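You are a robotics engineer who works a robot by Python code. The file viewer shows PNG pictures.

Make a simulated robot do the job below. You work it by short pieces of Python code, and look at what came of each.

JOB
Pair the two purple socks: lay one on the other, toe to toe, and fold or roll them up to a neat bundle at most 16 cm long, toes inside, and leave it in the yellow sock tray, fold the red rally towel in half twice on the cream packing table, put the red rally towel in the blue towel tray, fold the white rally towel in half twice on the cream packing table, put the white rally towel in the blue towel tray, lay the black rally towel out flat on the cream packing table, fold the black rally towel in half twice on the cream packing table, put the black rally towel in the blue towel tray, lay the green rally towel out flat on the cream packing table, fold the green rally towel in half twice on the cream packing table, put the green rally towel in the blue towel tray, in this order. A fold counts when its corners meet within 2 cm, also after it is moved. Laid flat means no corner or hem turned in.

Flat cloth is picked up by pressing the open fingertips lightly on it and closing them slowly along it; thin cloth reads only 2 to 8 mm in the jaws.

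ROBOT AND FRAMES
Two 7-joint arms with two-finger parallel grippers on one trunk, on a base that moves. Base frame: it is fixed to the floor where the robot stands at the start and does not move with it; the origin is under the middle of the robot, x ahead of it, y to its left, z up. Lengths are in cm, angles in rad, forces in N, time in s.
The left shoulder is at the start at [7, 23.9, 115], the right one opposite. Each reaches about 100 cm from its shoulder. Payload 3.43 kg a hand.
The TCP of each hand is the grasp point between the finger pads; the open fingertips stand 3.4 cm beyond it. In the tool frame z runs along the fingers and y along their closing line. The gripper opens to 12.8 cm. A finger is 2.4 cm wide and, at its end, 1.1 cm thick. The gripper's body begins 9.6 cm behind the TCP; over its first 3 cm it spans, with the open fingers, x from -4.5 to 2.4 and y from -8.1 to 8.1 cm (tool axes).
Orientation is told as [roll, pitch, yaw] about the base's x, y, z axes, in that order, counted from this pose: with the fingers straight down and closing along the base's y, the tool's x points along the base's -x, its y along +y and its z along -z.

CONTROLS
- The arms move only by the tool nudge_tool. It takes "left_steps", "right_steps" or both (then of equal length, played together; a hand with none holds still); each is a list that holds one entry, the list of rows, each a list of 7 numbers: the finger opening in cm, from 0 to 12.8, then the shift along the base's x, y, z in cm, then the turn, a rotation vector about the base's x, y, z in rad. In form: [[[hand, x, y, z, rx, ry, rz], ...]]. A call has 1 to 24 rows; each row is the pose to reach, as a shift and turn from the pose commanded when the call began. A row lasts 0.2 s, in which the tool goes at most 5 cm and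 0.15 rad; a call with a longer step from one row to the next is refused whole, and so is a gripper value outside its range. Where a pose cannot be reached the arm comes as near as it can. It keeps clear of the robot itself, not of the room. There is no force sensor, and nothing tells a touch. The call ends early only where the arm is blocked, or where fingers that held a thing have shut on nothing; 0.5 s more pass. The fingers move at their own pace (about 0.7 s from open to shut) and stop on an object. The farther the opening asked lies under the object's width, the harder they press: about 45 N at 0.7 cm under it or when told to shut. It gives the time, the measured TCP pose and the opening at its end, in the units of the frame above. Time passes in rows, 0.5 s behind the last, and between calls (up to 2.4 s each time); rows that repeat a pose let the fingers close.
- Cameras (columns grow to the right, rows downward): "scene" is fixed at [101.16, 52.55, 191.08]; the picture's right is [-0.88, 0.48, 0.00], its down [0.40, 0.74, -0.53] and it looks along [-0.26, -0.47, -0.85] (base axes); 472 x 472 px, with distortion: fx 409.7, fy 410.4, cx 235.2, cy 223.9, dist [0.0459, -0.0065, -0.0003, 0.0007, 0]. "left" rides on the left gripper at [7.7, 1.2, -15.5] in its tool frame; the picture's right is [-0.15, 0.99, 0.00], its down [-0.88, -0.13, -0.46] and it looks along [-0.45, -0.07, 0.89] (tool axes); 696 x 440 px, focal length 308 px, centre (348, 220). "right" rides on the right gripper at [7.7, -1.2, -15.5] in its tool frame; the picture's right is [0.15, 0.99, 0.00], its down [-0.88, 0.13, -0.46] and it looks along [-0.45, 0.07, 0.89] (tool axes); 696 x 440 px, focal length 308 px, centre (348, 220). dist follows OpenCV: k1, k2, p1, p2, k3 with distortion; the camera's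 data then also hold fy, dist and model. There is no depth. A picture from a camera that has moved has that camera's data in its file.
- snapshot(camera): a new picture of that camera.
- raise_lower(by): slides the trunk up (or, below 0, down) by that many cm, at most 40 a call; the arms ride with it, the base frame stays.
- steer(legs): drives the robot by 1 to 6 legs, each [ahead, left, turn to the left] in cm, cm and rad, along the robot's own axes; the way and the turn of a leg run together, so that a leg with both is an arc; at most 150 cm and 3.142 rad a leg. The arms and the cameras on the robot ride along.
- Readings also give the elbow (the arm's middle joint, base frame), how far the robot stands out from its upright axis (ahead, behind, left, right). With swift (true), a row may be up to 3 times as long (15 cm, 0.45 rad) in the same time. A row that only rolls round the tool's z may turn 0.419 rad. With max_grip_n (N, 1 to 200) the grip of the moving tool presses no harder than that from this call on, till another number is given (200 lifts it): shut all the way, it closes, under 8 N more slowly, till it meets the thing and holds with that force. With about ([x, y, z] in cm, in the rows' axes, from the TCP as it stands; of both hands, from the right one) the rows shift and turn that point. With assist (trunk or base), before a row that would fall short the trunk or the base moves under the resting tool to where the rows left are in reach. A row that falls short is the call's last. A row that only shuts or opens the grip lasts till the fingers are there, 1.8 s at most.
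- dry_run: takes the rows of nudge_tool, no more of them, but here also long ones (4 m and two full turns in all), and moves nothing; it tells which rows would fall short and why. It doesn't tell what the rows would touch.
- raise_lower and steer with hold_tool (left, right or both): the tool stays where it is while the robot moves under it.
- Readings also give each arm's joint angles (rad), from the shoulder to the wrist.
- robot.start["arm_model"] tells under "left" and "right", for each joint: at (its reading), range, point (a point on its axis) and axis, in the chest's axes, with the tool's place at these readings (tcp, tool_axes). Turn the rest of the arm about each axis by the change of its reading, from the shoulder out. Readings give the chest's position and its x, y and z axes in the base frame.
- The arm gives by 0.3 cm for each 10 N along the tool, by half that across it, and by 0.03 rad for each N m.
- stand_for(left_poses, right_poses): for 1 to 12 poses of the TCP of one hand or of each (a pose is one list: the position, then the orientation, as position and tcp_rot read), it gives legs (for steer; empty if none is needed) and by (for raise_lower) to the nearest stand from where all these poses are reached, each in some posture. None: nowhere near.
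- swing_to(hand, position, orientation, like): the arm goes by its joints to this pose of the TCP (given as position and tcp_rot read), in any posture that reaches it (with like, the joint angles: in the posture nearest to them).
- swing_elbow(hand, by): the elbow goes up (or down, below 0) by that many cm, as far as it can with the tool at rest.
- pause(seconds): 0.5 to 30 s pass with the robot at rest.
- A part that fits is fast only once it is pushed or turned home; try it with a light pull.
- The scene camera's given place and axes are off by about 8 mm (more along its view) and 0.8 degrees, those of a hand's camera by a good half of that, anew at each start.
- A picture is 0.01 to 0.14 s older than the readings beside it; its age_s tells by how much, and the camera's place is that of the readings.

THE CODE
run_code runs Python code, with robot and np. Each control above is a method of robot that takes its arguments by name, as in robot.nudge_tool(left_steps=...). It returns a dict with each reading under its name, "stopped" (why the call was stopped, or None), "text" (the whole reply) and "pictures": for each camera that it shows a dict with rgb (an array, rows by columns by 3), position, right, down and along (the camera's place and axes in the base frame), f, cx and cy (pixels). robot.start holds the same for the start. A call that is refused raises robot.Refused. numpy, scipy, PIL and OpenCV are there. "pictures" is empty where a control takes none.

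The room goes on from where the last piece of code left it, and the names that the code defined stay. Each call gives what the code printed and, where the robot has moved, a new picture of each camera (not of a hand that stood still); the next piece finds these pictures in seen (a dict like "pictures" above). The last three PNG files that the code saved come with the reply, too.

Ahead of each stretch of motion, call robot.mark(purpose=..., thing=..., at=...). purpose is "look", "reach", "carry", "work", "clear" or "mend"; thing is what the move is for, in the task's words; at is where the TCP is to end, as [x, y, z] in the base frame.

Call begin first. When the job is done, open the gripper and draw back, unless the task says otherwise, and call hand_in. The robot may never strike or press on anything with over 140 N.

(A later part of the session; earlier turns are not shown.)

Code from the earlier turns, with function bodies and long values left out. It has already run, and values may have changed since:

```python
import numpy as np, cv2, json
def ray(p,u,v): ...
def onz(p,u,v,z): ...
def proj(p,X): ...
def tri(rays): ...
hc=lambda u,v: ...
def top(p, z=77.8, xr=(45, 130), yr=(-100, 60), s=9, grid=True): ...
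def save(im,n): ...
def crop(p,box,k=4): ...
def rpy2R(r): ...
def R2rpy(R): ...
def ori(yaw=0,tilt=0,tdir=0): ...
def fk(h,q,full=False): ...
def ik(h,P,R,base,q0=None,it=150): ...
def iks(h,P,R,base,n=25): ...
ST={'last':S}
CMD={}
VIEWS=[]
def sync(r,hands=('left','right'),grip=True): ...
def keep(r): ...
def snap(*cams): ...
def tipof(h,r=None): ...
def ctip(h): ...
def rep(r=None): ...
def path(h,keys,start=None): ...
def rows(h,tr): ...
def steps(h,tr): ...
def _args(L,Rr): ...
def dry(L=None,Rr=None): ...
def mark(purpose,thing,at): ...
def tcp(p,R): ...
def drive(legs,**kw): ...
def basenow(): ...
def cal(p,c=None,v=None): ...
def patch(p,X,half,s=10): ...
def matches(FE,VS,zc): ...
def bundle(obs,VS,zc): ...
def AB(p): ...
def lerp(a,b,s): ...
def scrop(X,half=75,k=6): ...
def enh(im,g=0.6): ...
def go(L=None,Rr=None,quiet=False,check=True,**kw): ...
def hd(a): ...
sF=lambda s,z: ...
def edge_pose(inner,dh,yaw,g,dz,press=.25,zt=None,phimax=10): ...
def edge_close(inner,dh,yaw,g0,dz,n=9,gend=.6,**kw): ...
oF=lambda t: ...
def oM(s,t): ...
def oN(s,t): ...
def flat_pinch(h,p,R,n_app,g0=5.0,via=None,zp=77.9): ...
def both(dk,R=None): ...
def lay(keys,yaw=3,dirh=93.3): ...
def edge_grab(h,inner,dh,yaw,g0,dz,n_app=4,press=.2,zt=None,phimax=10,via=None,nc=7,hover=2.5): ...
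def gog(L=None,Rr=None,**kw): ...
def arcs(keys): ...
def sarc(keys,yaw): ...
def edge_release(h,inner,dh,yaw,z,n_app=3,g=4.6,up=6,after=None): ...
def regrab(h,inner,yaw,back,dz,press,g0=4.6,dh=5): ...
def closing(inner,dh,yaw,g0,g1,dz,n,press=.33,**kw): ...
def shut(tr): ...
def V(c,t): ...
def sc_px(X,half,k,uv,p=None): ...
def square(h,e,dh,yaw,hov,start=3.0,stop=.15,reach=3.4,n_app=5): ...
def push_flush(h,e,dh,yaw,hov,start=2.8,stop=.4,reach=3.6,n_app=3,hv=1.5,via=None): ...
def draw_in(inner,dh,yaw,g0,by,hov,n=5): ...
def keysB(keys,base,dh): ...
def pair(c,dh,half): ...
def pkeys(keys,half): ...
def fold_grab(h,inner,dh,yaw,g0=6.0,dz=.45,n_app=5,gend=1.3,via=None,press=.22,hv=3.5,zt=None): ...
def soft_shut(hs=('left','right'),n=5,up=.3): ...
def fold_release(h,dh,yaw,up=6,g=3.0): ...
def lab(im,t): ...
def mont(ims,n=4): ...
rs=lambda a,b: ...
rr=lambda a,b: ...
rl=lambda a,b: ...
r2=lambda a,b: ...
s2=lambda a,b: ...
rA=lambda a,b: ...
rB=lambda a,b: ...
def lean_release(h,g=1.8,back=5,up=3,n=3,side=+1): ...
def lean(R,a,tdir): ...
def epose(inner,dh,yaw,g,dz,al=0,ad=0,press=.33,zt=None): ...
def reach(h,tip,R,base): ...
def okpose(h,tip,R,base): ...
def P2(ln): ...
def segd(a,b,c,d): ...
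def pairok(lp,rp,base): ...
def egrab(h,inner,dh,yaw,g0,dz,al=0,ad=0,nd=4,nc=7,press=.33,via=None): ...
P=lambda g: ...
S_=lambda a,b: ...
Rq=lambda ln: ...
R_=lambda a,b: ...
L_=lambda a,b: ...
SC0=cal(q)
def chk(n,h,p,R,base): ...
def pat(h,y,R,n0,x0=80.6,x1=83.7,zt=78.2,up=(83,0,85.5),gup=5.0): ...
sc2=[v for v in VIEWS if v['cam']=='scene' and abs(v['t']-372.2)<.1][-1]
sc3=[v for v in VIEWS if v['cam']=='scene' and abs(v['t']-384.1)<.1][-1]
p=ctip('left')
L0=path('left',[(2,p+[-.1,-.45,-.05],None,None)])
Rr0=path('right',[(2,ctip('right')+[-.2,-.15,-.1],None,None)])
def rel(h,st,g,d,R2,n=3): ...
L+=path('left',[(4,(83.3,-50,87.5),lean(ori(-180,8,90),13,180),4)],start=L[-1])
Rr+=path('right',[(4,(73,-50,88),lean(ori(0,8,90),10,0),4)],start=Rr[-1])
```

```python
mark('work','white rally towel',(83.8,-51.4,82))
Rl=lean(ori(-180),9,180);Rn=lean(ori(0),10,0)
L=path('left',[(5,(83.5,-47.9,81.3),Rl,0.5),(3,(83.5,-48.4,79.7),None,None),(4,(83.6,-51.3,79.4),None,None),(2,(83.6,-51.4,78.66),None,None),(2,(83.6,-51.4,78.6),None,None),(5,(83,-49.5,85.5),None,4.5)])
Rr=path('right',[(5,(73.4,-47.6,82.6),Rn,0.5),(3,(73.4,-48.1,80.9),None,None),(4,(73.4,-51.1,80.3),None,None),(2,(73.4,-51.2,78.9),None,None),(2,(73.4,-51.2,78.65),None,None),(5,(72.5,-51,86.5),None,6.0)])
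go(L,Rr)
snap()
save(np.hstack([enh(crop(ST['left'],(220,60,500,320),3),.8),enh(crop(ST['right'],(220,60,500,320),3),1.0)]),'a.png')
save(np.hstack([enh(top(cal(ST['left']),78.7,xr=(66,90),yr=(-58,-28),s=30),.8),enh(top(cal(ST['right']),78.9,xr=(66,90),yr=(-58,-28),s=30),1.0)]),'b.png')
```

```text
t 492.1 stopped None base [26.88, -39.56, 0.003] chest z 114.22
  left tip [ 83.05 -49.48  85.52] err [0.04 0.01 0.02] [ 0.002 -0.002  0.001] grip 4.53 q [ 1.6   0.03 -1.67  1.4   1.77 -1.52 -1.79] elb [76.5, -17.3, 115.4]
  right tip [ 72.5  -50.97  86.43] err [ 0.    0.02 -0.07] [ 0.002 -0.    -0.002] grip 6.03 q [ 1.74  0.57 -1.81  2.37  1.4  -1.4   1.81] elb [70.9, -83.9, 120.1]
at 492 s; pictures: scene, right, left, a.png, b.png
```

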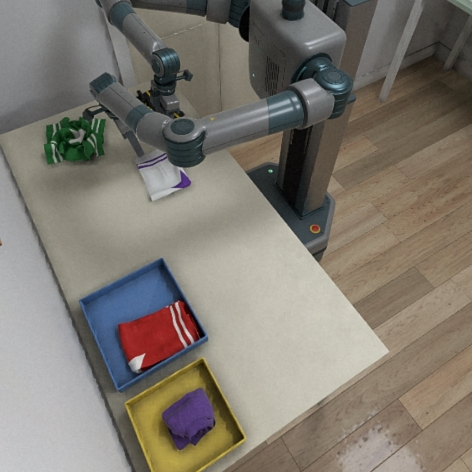

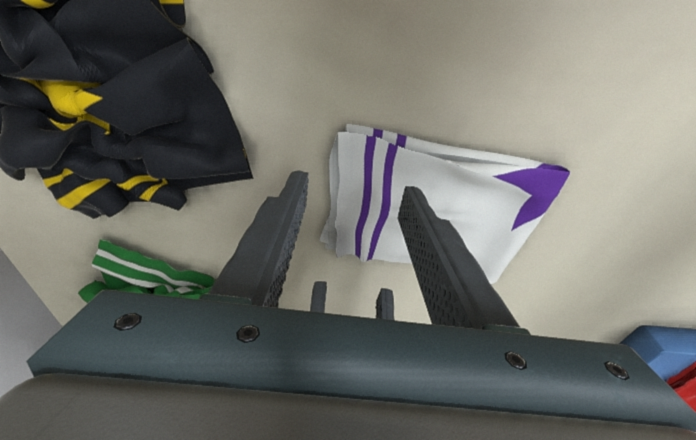

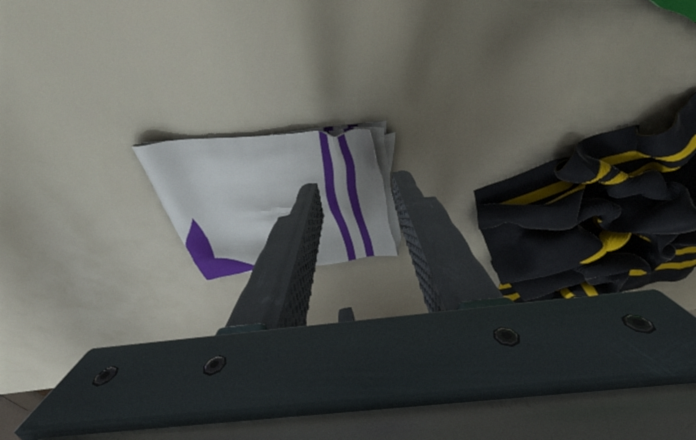

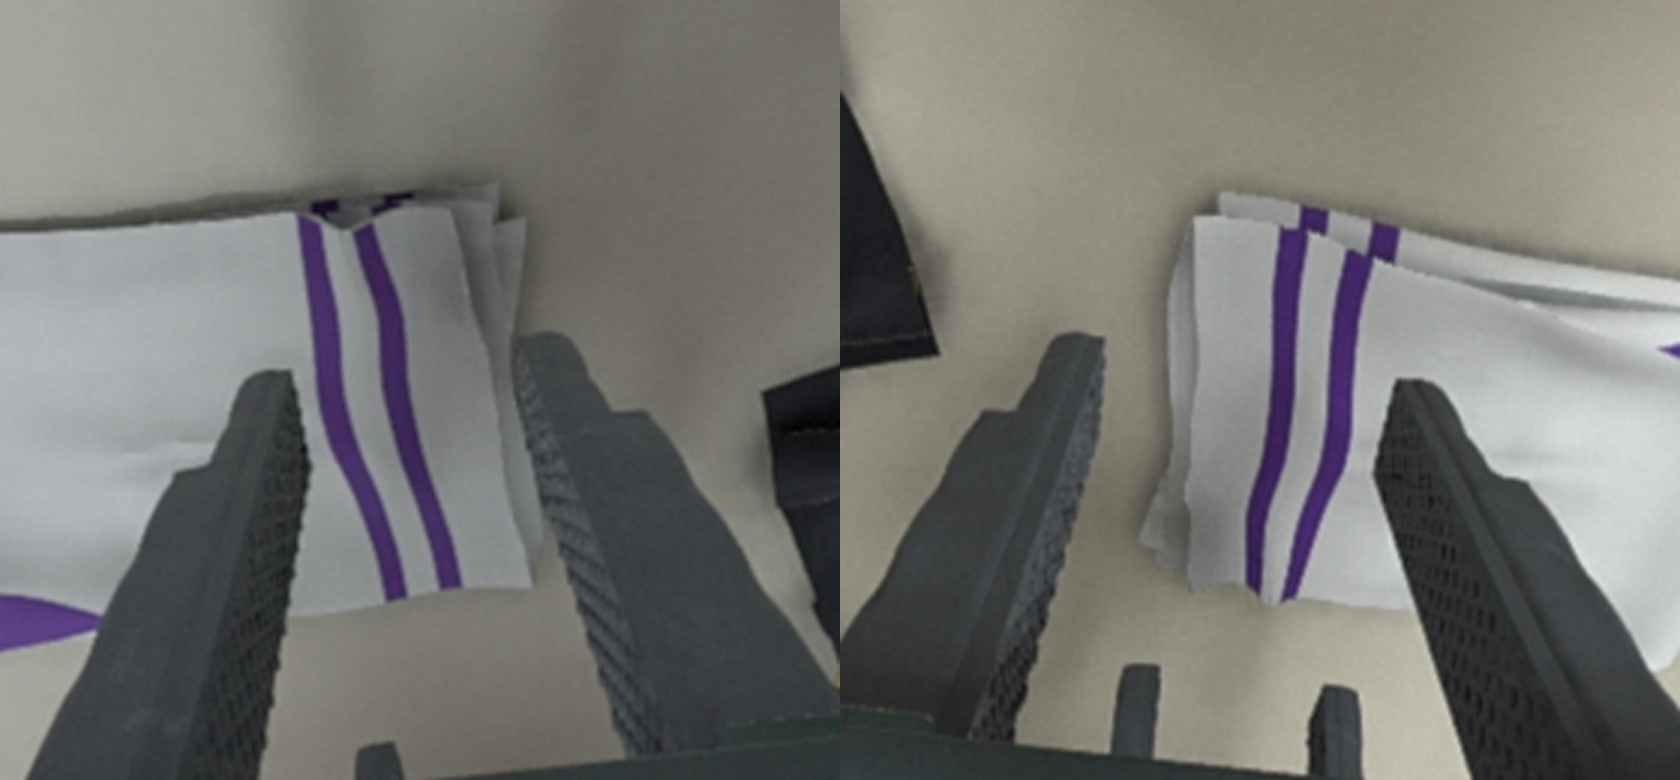

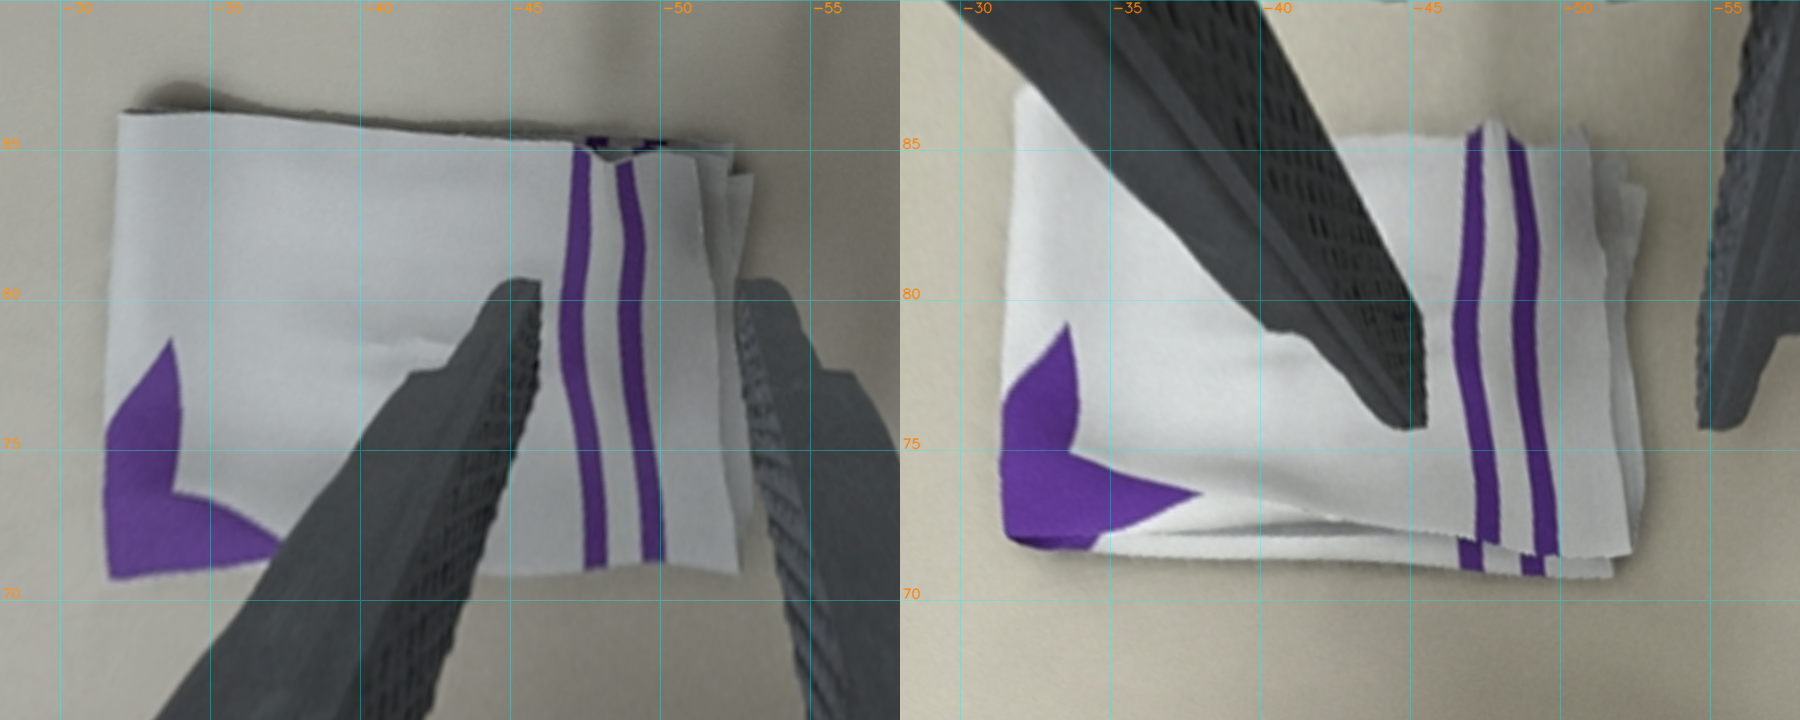

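```python
mark('work','white rally towel',(84.6,-49.3,82))
Rl=lean(ori(-180),7,180)
L=path('left',[(5,(84.2,-45.6,80.8),Rl,0.5),(2,(84.2,-46.0,79.15),None,None),(4,(84.3,-48.4,78.85),None,None),(2,(84.3,-48.6,78.6),None,None),(1,None,None,None),(5,(83,-49.5,85.5),lean(ori(-180),9,180),5.0)])
go(L,None)
snap()
save(np.hstack([enh(crop(ST['left'],(280,90,420,220),6),.8),enh(crop(ST['right'],(280,160,420,290),6),1.0)]),'a.png')
save(np.hstack([enh(top(cal(ST['left']),78.7,xr=(66,90),yr=(-58,-28),s=30),.8),enh(top(cal(ST['right']),78.9,xr=(66,90),yr=(-58,-28),s=30),1.0)]),'b.png')
```

```text
t 496.4 stopped None base [26.88, -39.56, 0.003] chest z 114.29
  left tip [ 83.04 -49.51  85.51] err [ 0.05 -0.01  0.01] [-0.     0.002  0.002] grip 4.98 q [ 1.61  0.03 -1.68  1.39  1.78 -1.5  -1.8 ] elb [76.5, -17.4, 115.7]
  right tip [ 72.52 -50.96  86.43] err [ 0.02  0.03 -0.07] [ 0.002 -0.    -0.002] grip 6.03 q [ 1.74  0.57 -1.81  2.37  1.4  -1.41  1.81] elb [70.9, -83.8, 120.0]
at 496 s; pictures: scene, left, a.png, b.png
```

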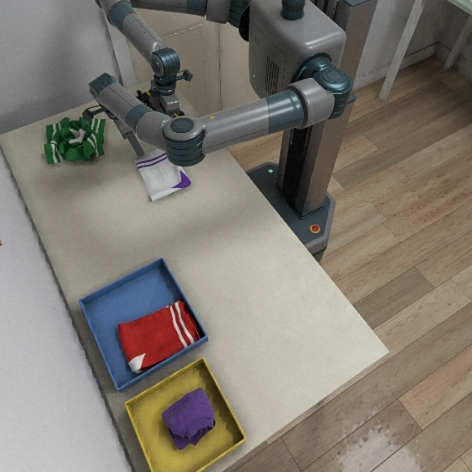

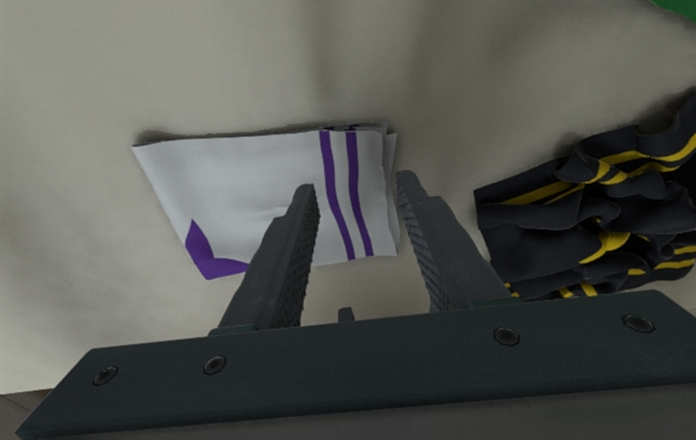

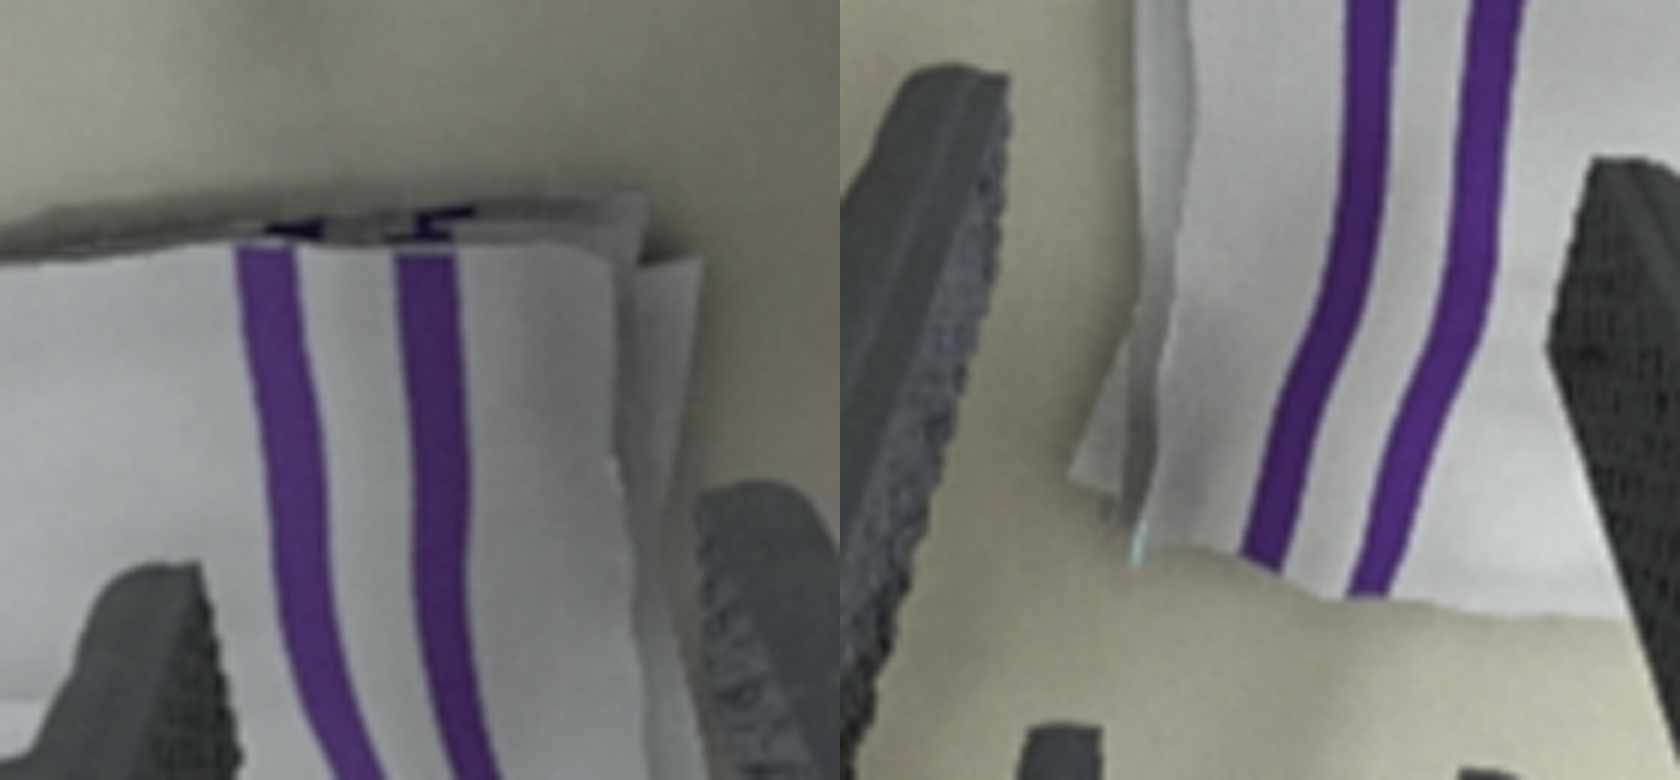

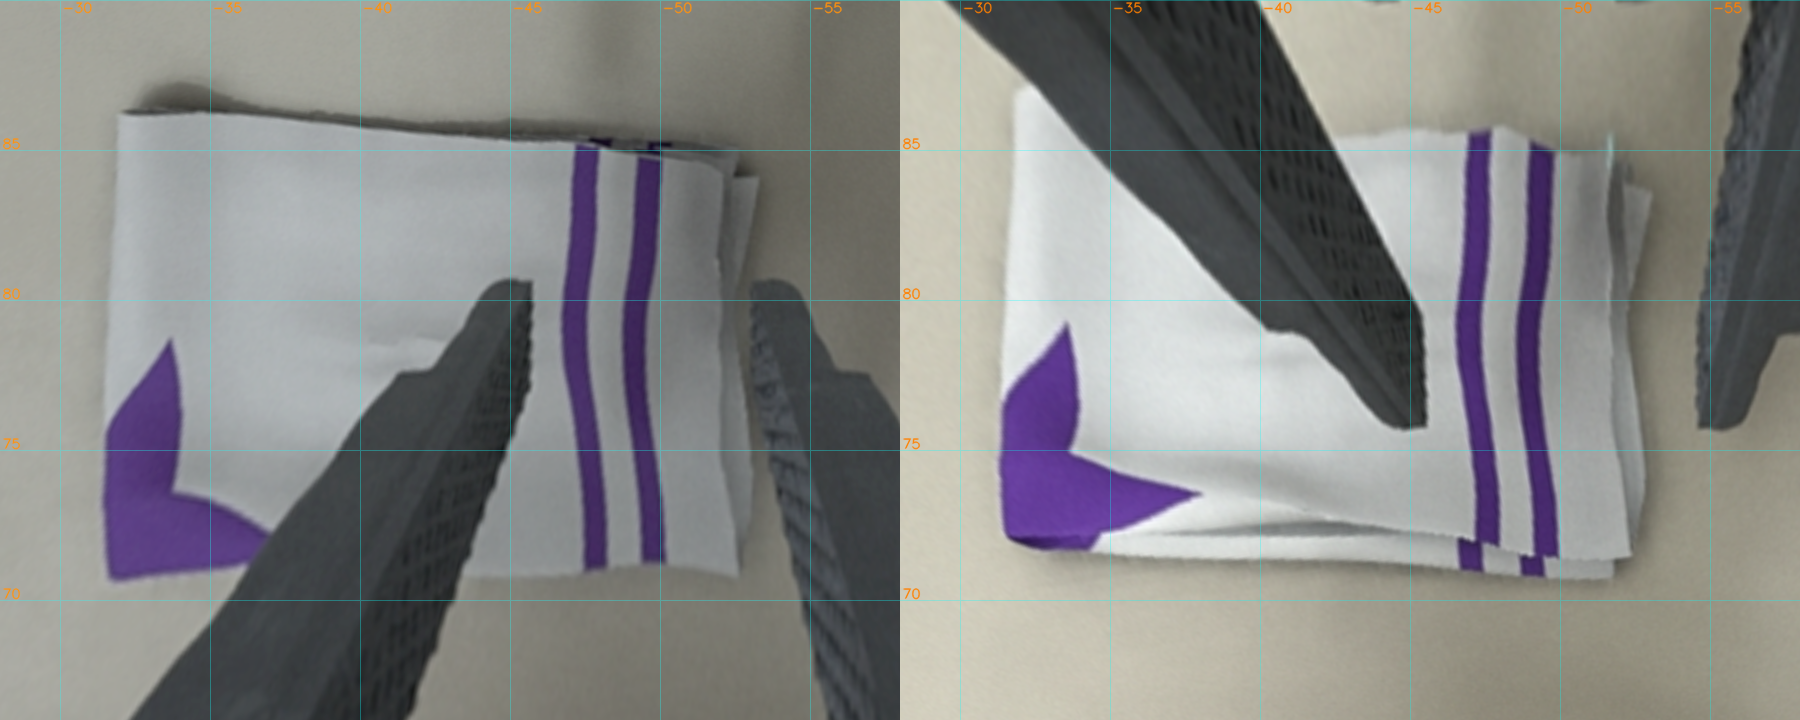

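```python
B=lambda:(*ST['last']['robot x, y, heading'],ST['last']['chest position'][2])
for p,R in (((80,-64,86.5),ori(90,50,90)),((76,-63,87),ori(70,45,70)),((74,-62,87),ori(50,45,50))):
    q,e,el=ik('right',tcp(p,R),R,B(),q0=ST['last']['right_joint angles'],it=300)
    print(p,round(e,2),q.round(2),el.round(1))
print(ST['last']['stands out'])
save(cv2.resize(ST['scene']['rgb'][:240,:300],None,fx=4,fy=4,interpolation=cv2.INTER_CUBIC),'a.png')
```

```text
(80, -64, 86.5) 0.0 [ 1.49  1.2  -1.77  1.85  2.34 -0.91 -1.32] [  51.9 -102.1  112.4]
(76, -63, 87) 0.01 [ 1.71  1.34 -2.    2.23  1.82 -0.6  -0.57] [  46.3 -104.4  114.9]
(74, -62, 87) 0.18 [ 1.66  1.39 -1.99  2.48  1.01 -0.61  0.44] [  44.6 -104.9  114.1]
[70.0, 30.0, 30.0, 52.0]
at 496 s; pictures: a.png
```

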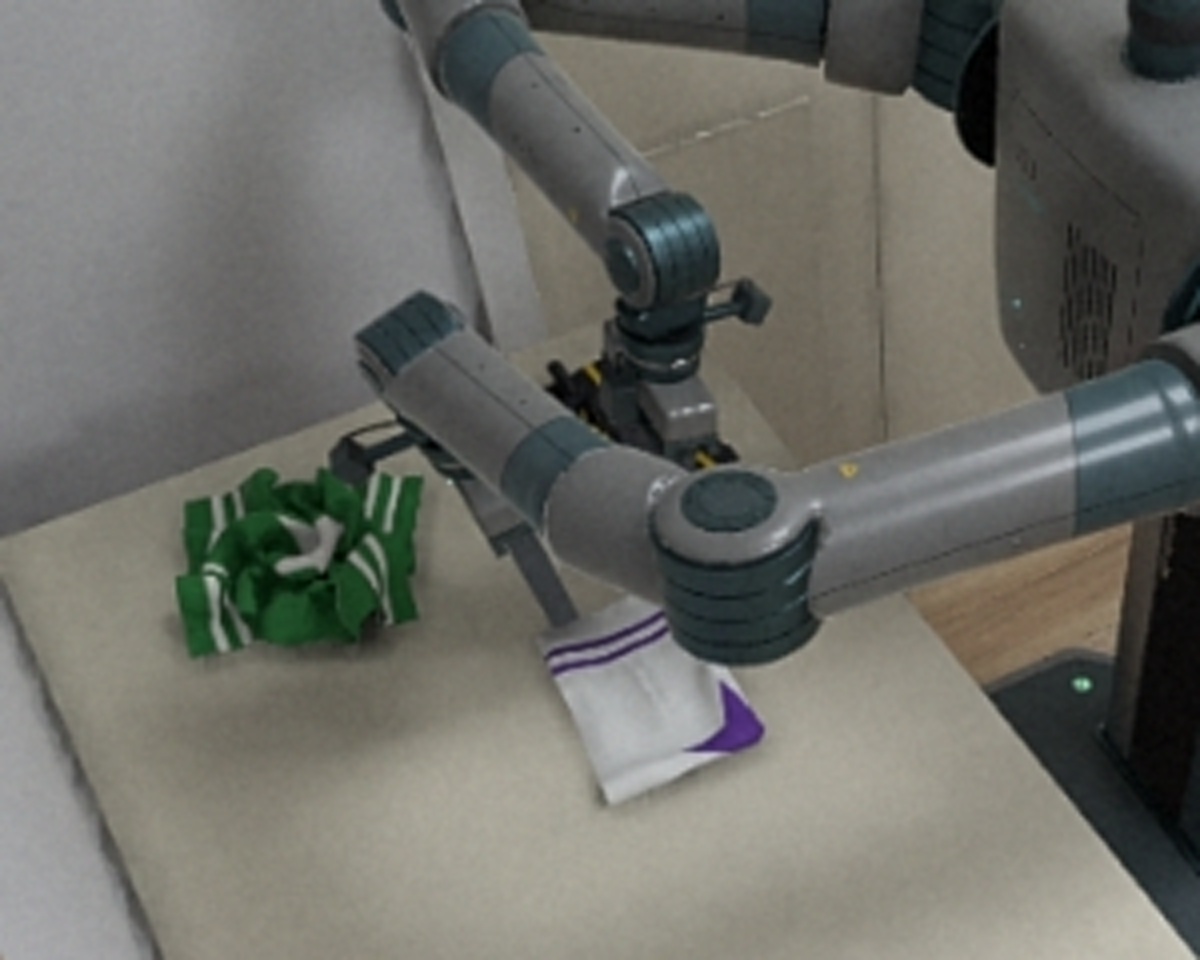

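```python
for p,R in (((70,-64,90),ori(0)),((70,-63,90),ori(0,10,-90)),((68,-66,90),ori(20,15,-120)),((62,-65,80),ori(0,15,-150)),((62,-65,80),ori(0,25,-130))):
    q,e,el=ik('right',tcp(p,R),R,B(),q0=ST['last']['right_joint angles'],it=300)
    print(p,round(e,2),q.round(2),el.round(1))
# wall: look at what the scene camera shows of the skirting / door foot
sc=cal(ST['scene'])
save(cv2.resize(SC0['rgb'][:200,:330],None,fx=4,fy=4,interpolation=cv2.INTER_CUBIC),'a.png')
for uv in ((222,157),(250,145),(280,132),(310,120)):
    print(uv,onz(SC0,*uv,0).round(1))
```

```text
(70, -64, 90) 0.0 [ 1.84  0.95 -1.82  2.36  1.66 -1.44  1.39] [ 60.3 -96.3 121. ]
(70, -63, 90) 0.0 [ 1.86  0.78 -1.86  2.35  1.66 -1.55  1.53] [ 65.1 -91.2 122.9]
(68, -66, 90) 0.0 [ 1.86  0.82 -1.88  2.31  1.76 -1.61  1.1 ] [ 64.1 -92.4 122.6]
(62, -65, 80) 0.0 [ 1.65  0.86 -1.97  2.39  1.58 -1.44  1.51] [ 63.9 -93.7 115.7]
(62, -65, 80) 0.02 [ 1.66  0.68 -2.02  2.32  1.65 -1.56  1.61] [ 68.7 -88.  116.1]
(222, 157) [  25.3 -100.9    0. ]
(250, 145) [   5.2 -101.2    0. ]
(280, 132) [ -17.3 -101.6    0. ]
(310, 120) [ -40.2 -101.2    0. ]
at 496 s; pictures: a.png
```

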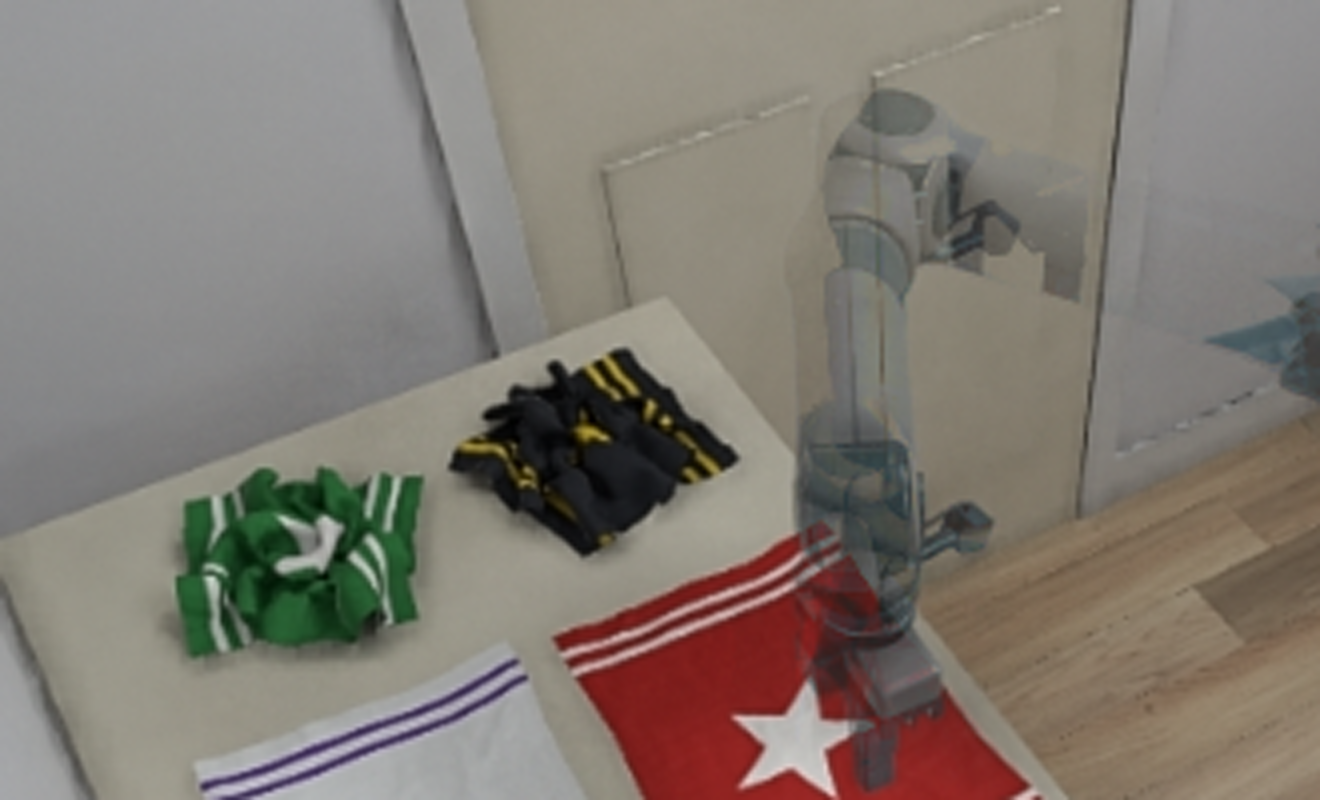

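```python
mark('work','white rally towel',(84.6,-51,82.2))
Rl=lean(ori(-180),7,180)
P=lambda g:epose((80.3,-48.8),90,0,g,.36)
p0,R0,_=P(6.2)
L=path('left',[(5,(84.2,-49.4,80.3),Rl,1.4),(3,(84.2,-50.7,79.1),None,None),(2,(84.2,-50.9,78.75),None,None),(4,(83.5,-50,84),None,3.0)])
Rr=path('right',[(5,(69,-58,92),ori(0,14,-100),6.0),(9,(64,-69,95),ori(0,22,-125),5.0)])
print(steps('left',L),steps('right',Rr))
go(L,Rr,quiet=True)
snap('left');WF=ST['left']
mark('reach','white rally towel',(80.3,-51.9,85))
L=path('left',[(5,(82,-49,85),ori(-90),4.5),(5,(80.6,-51,84),ori(0),6.2),(3,p0+[0,0,3.2],R0,6.2)])
print(steps('left',L))
tr=L
# the roll is about the tool's own axis, split finely enough for the row limit
L=path('left',[(11,(82,-49,85),ori(-90),4.5),(11,(80.6,-51,84),ori(0),6.2),(2,p0+[0,0,3.2],R0,6.2)])
print(steps('left',L))
save(np.hstack([enh(crop(WF,(280,90,420,220),6),.8),enh(top(cal(WF),78.7,xr=(76,89),yr=(-58,-44),s=60),.8)]),'a.png')
save(enh(cv2.resize(ST['right']['rgb'],None,fx=2,fy=2,interpolation=cv2.INTER_CUBIC),.55),'b.png');rep()
```

```text
(np.float64(2.17), 0.007) (np.float64(1.98), 0.065)
(np.float64(1.29), 0.315)
(np.float64(1.93), 0.143)
t 499.7 stopped None base [26.88, -39.56, 0.003] chest z 114.27
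  left tip [ 83.51 -50.04  83.97] err [ 0.02 -0.05 -0.03] [0.003 0.002 0.001] grip 3.0 q [ 1.6   0.02 -1.7   1.39  1.74 -1.48 -1.78] elb [76.5, -17.9, 115.0]
  right tip [ 64.03 -69.    94.87] err [ 0.03 -0.01 -0.12] [0.006 0.001 0.001] grip 5.13 q [ 1.95  0.85 -1.84  2.35  1.94 -1.74  1.46] elb [62.4, -93.4, 124.9]
at 500 s; pictures: scene, right, left, a.png, b.png
```

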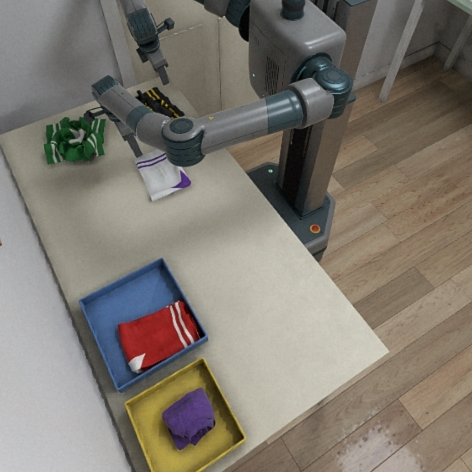

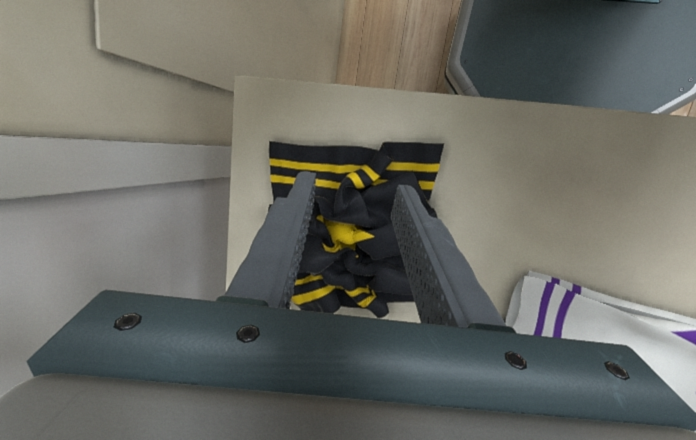

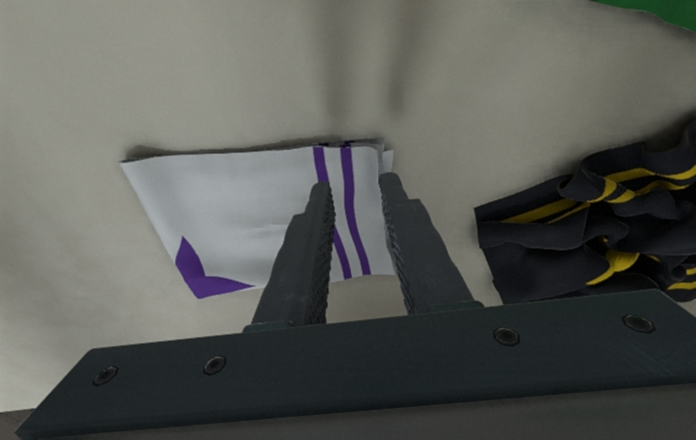

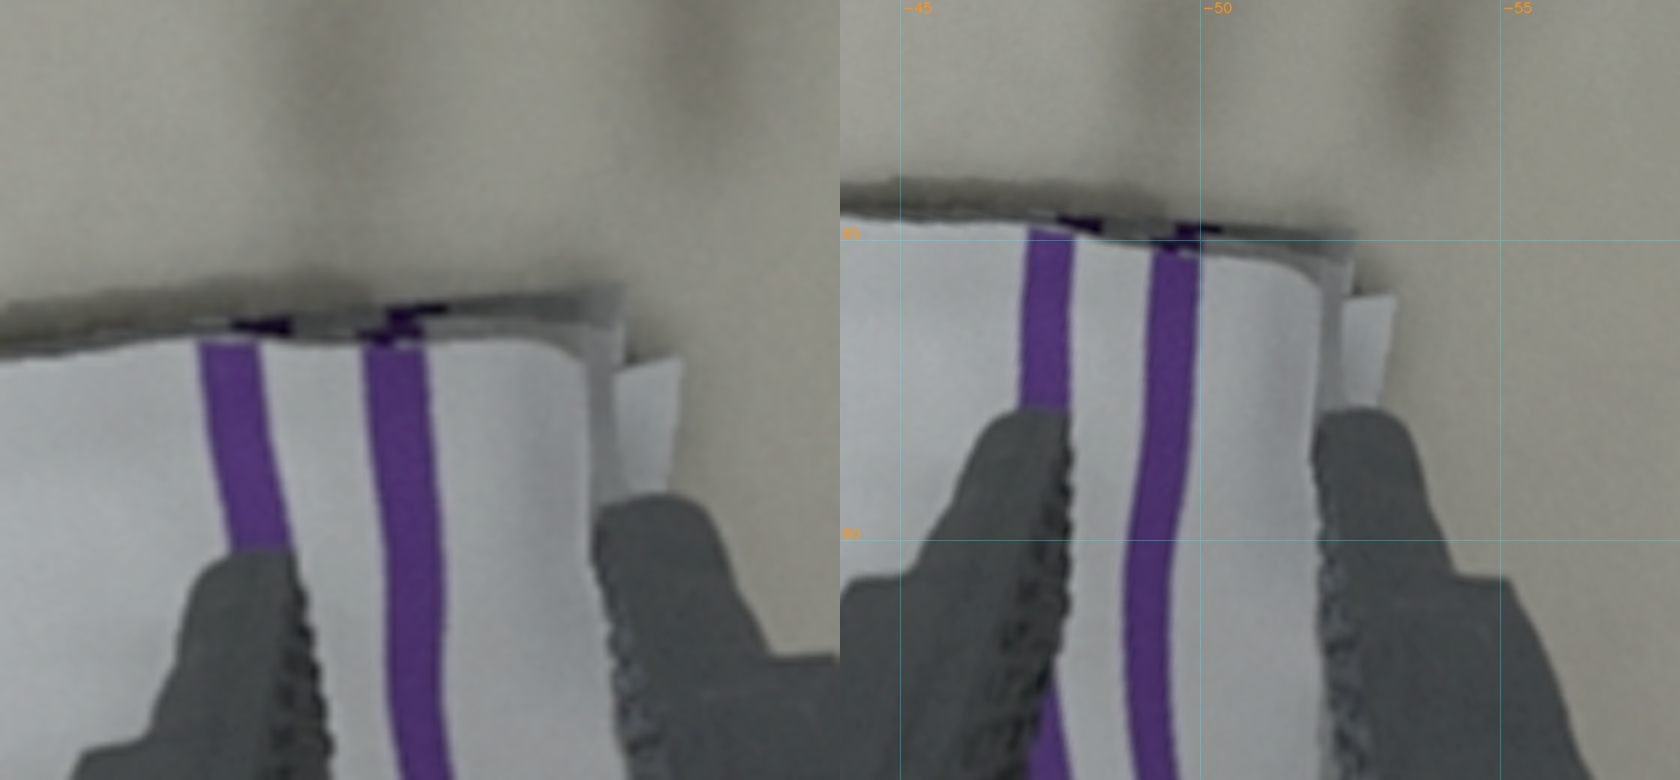

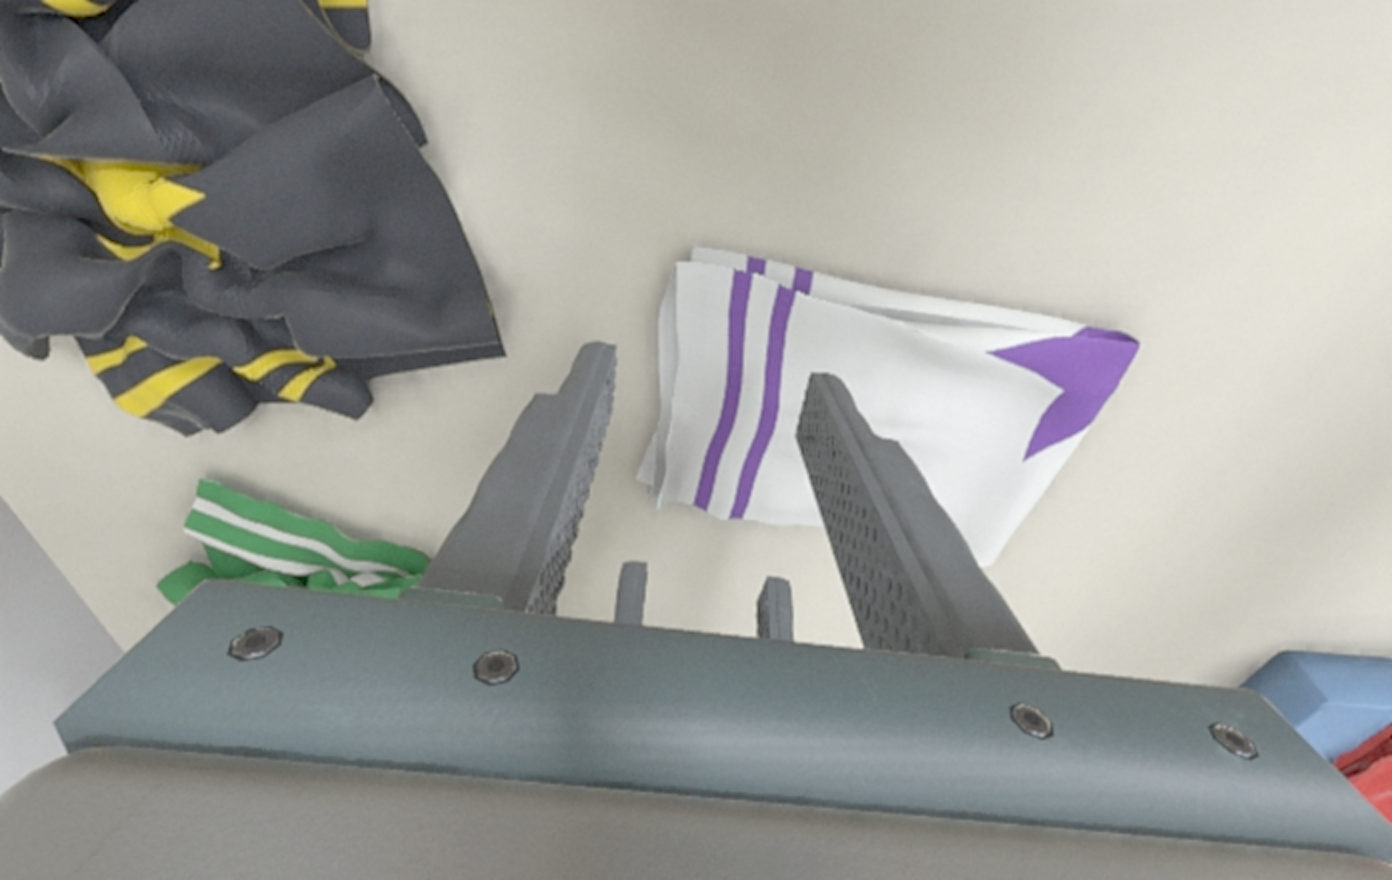

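```python
mark('reach','white rally towel',(79.6,-49.4,81.3))
P=lambda g:epose((79.6,-48.9),90,0,g,.36)
p0,R0,_=P(6.2)
L=path('left',[(11,(81.5,-49,85),ori(-90),4.5),(11,(79.8,-51.5,83),ori(0),6.2),(2,p0+[0,0,2.3],R0,6.2),(3,p0,None,None)])+[P(g) for g in np.linspace(6.2,1.1,9)[1:]]
print(steps('left',L))
go(L,None,max_grip_n=20)
snap()
save(np.hstack([enh(crop(ST['left'],(200,20,520,280),3),.8),enh(crop(ST['right'],(470,230,696,413),960/226)[:780],1.)[:780] if False else enh(scrop((79,-47,79),30,13),.8)]),'a.png')
```

```text
(np.float64(1.6), 0.143)
Traceback (most recent call last):
  File "code165", line 6, in <module>
    go(L,None,max_grip_n=20)
    ~~^^^^^^^^^^^^^^^^^^^^^^
  File "code19", line 10, in go
    if 'every row is in reach' not in d['text']: raise RuntimeError('dry: '+d['text'])
                                                 ^^^^^^^^^^^^^^^^^^^^^^^^^^^^^^^^^^^^^
RuntimeError: dry: left hand would fall short: row 12, 13, 14, 15, 16, 17, 18 (row 12: joint 7 at its end (1 is at the shoulder); short by 0.5 cm and 1.763 rad; another posture of the arm reaches the last pose; with assist the robot looks for a place from which the rows are in reach)
at 500 s; pictures: scene
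```

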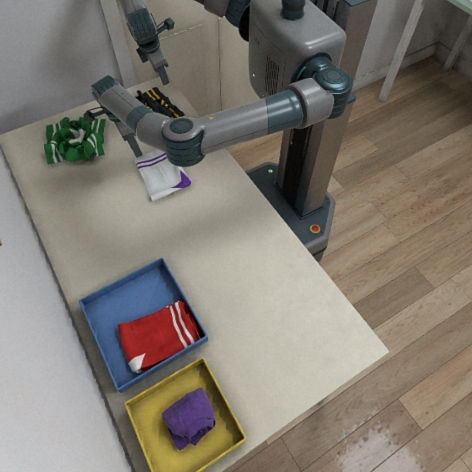

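```python
mark('reach','white rally towel',(79.6,-49.4,81.3))
go(L[:18],None,quiet=True)
go(L[18:],None,max_grip_n=20)
snap()
save(np.hstack([enh(crop(ST['left'],(200,20,520,280),3),.8),enh(scrop((79,-47,79),30,13),.8)]),'a.png')
save(enh(crop(ST['right'],(470,230,696,400),5),1.),'b.png')
```

```text
t 507.9 stopped None base [26.88, -39.57, 0.003] chest z 114.28
  left tip [ 79.6  -49.93  78.38] err [ 0.01 -0.4   0.46] [-0.024  0.002  0.002] grip 2.94 q [ 1.68 -0.09 -1.96  1.53  1.7  -1.32  1.57] elb [75.9, -22.1, 117.7]
  right tip [ 63.97 -68.99  94.92] err [-0.03 -0.   -0.07] [0.004 0.001 0.001] grip 5.13 q [ 1.95  0.84 -1.84  2.35  1.94 -1.74  1.46] elb [62.5, -93.3, 125.0]
at 508 s; pictures: scene, left, a.png, b.png
```

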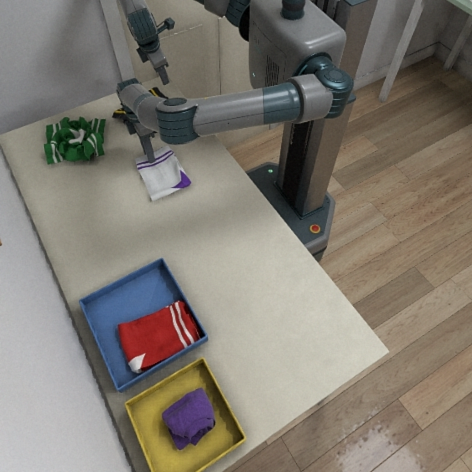

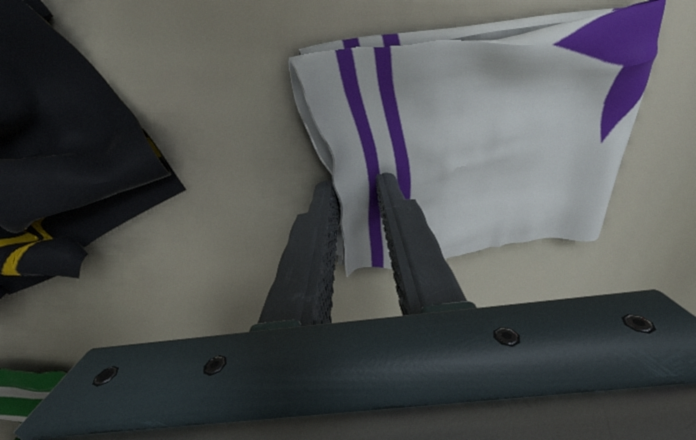

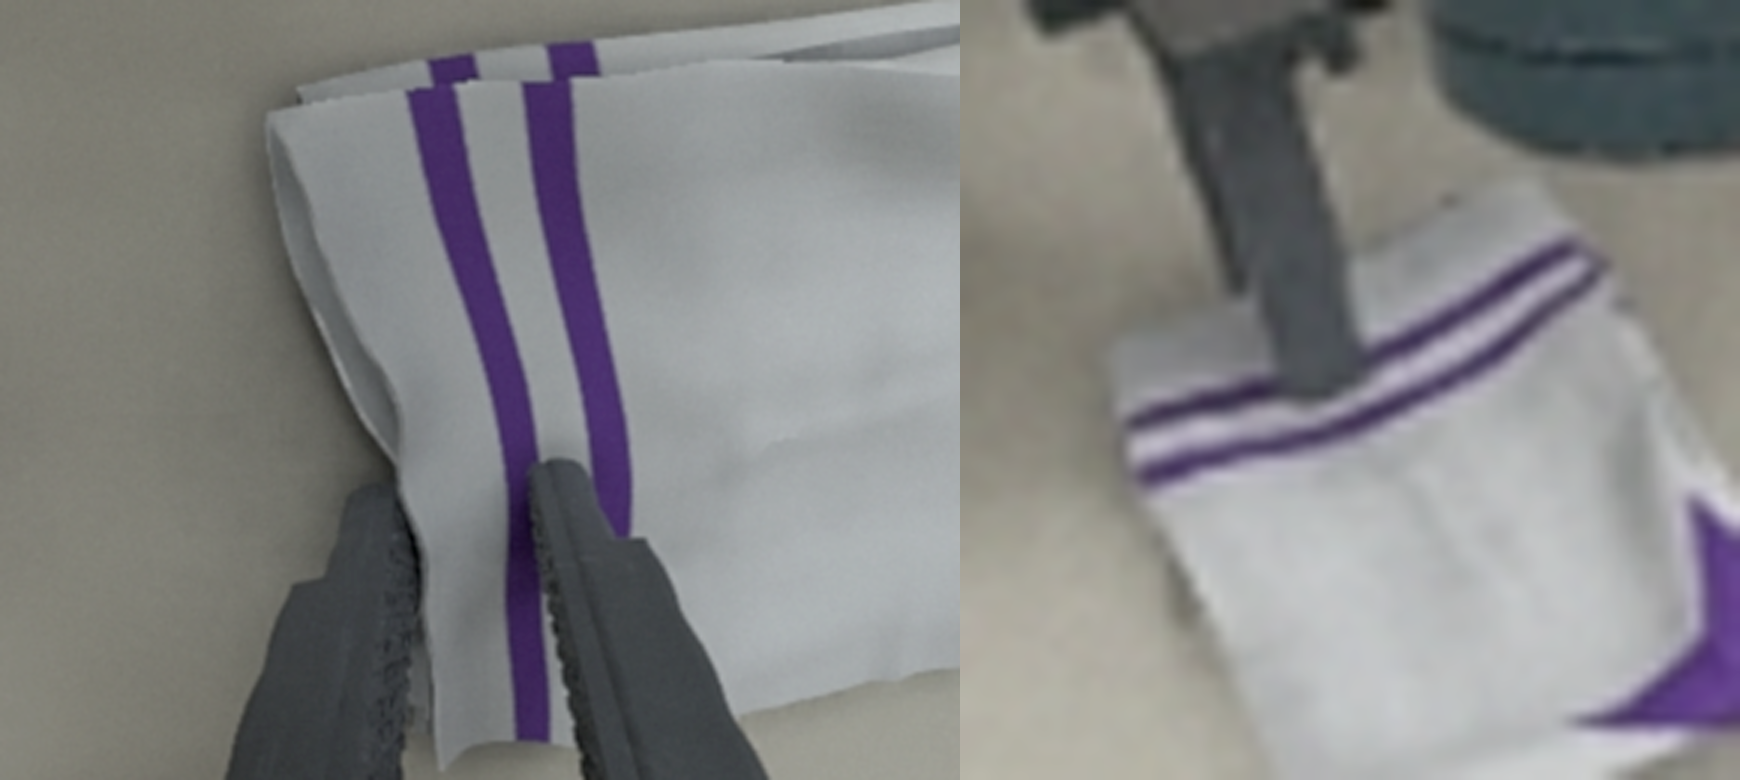

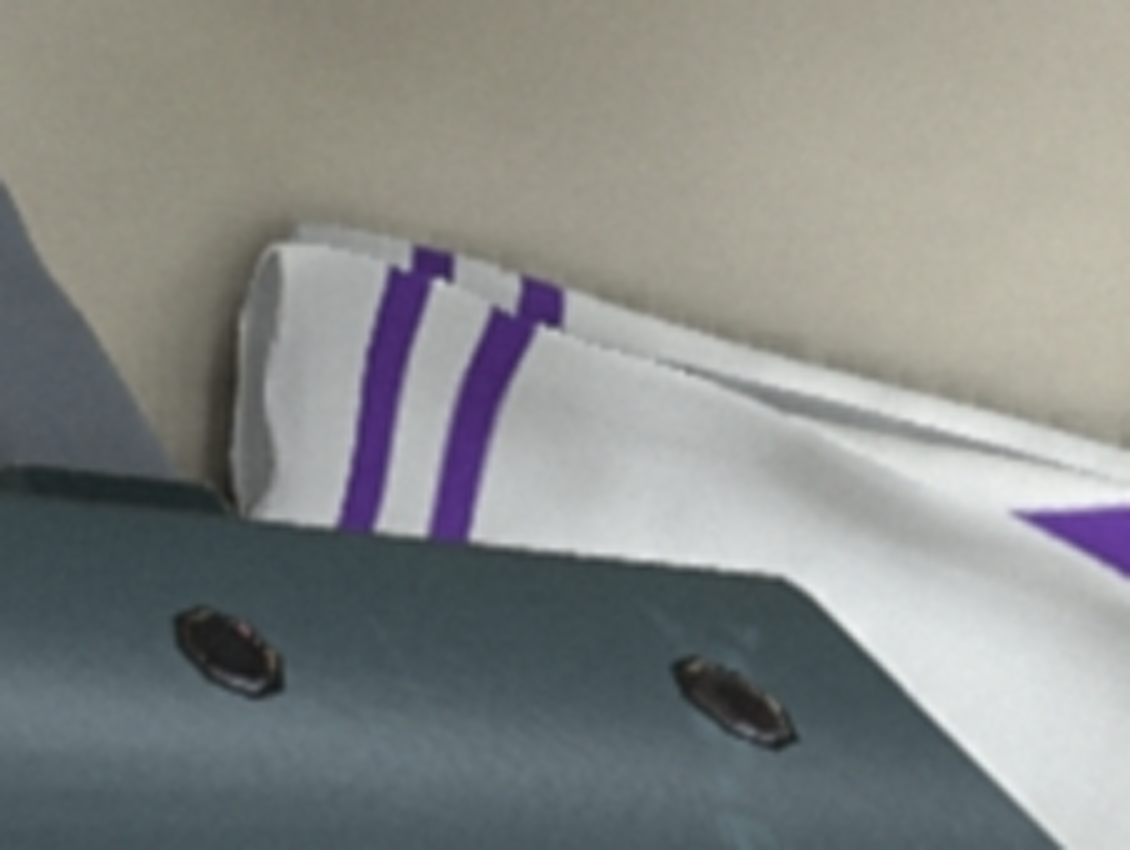

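```python
P=lambda g:epose((79.6,-48.7),90,0,g,.36,press=.24)
L=[(P(g)[0],P(g)[1],min(g,gg)) for g,gg in zip((2.7,2.4,2.0,1.7,1.4,1.1),(2.0,1.8,1.6,1.4,1.2,1.1))]
go(L,None,max_grip_n=35)
snap()
save(np.hstack([enh(crop(ST['left'],(200,20,520,280),3),.8),enh(scrop((79,-47,79),30,13),.8)]),'a.png')
```

```text
t 509.7 stopped None base [26.88, -39.57, 0.003] chest z 114.28
  left tip [ 79.63 -49.42  78.32] err [ 0.04 -0.17  0.3 ] [-0.001  0.003  0.003] grip 1.26 q [ 1.68 -0.09 -1.96  1.52  1.71 -1.34  1.57] elb [75.9, -22.3, 117.7]
  right tip [ 63.97 -69.03  94.93] err [-0.03 -0.04 -0.06] [0.004 0.001 0.001] grip 5.13 q [ 1.95  0.85 -1.84  2.35  1.94 -1.75  1.46] elb [62.4, -93.4, 125.0]
at 510 s; pictures: scene, left, a.png
```

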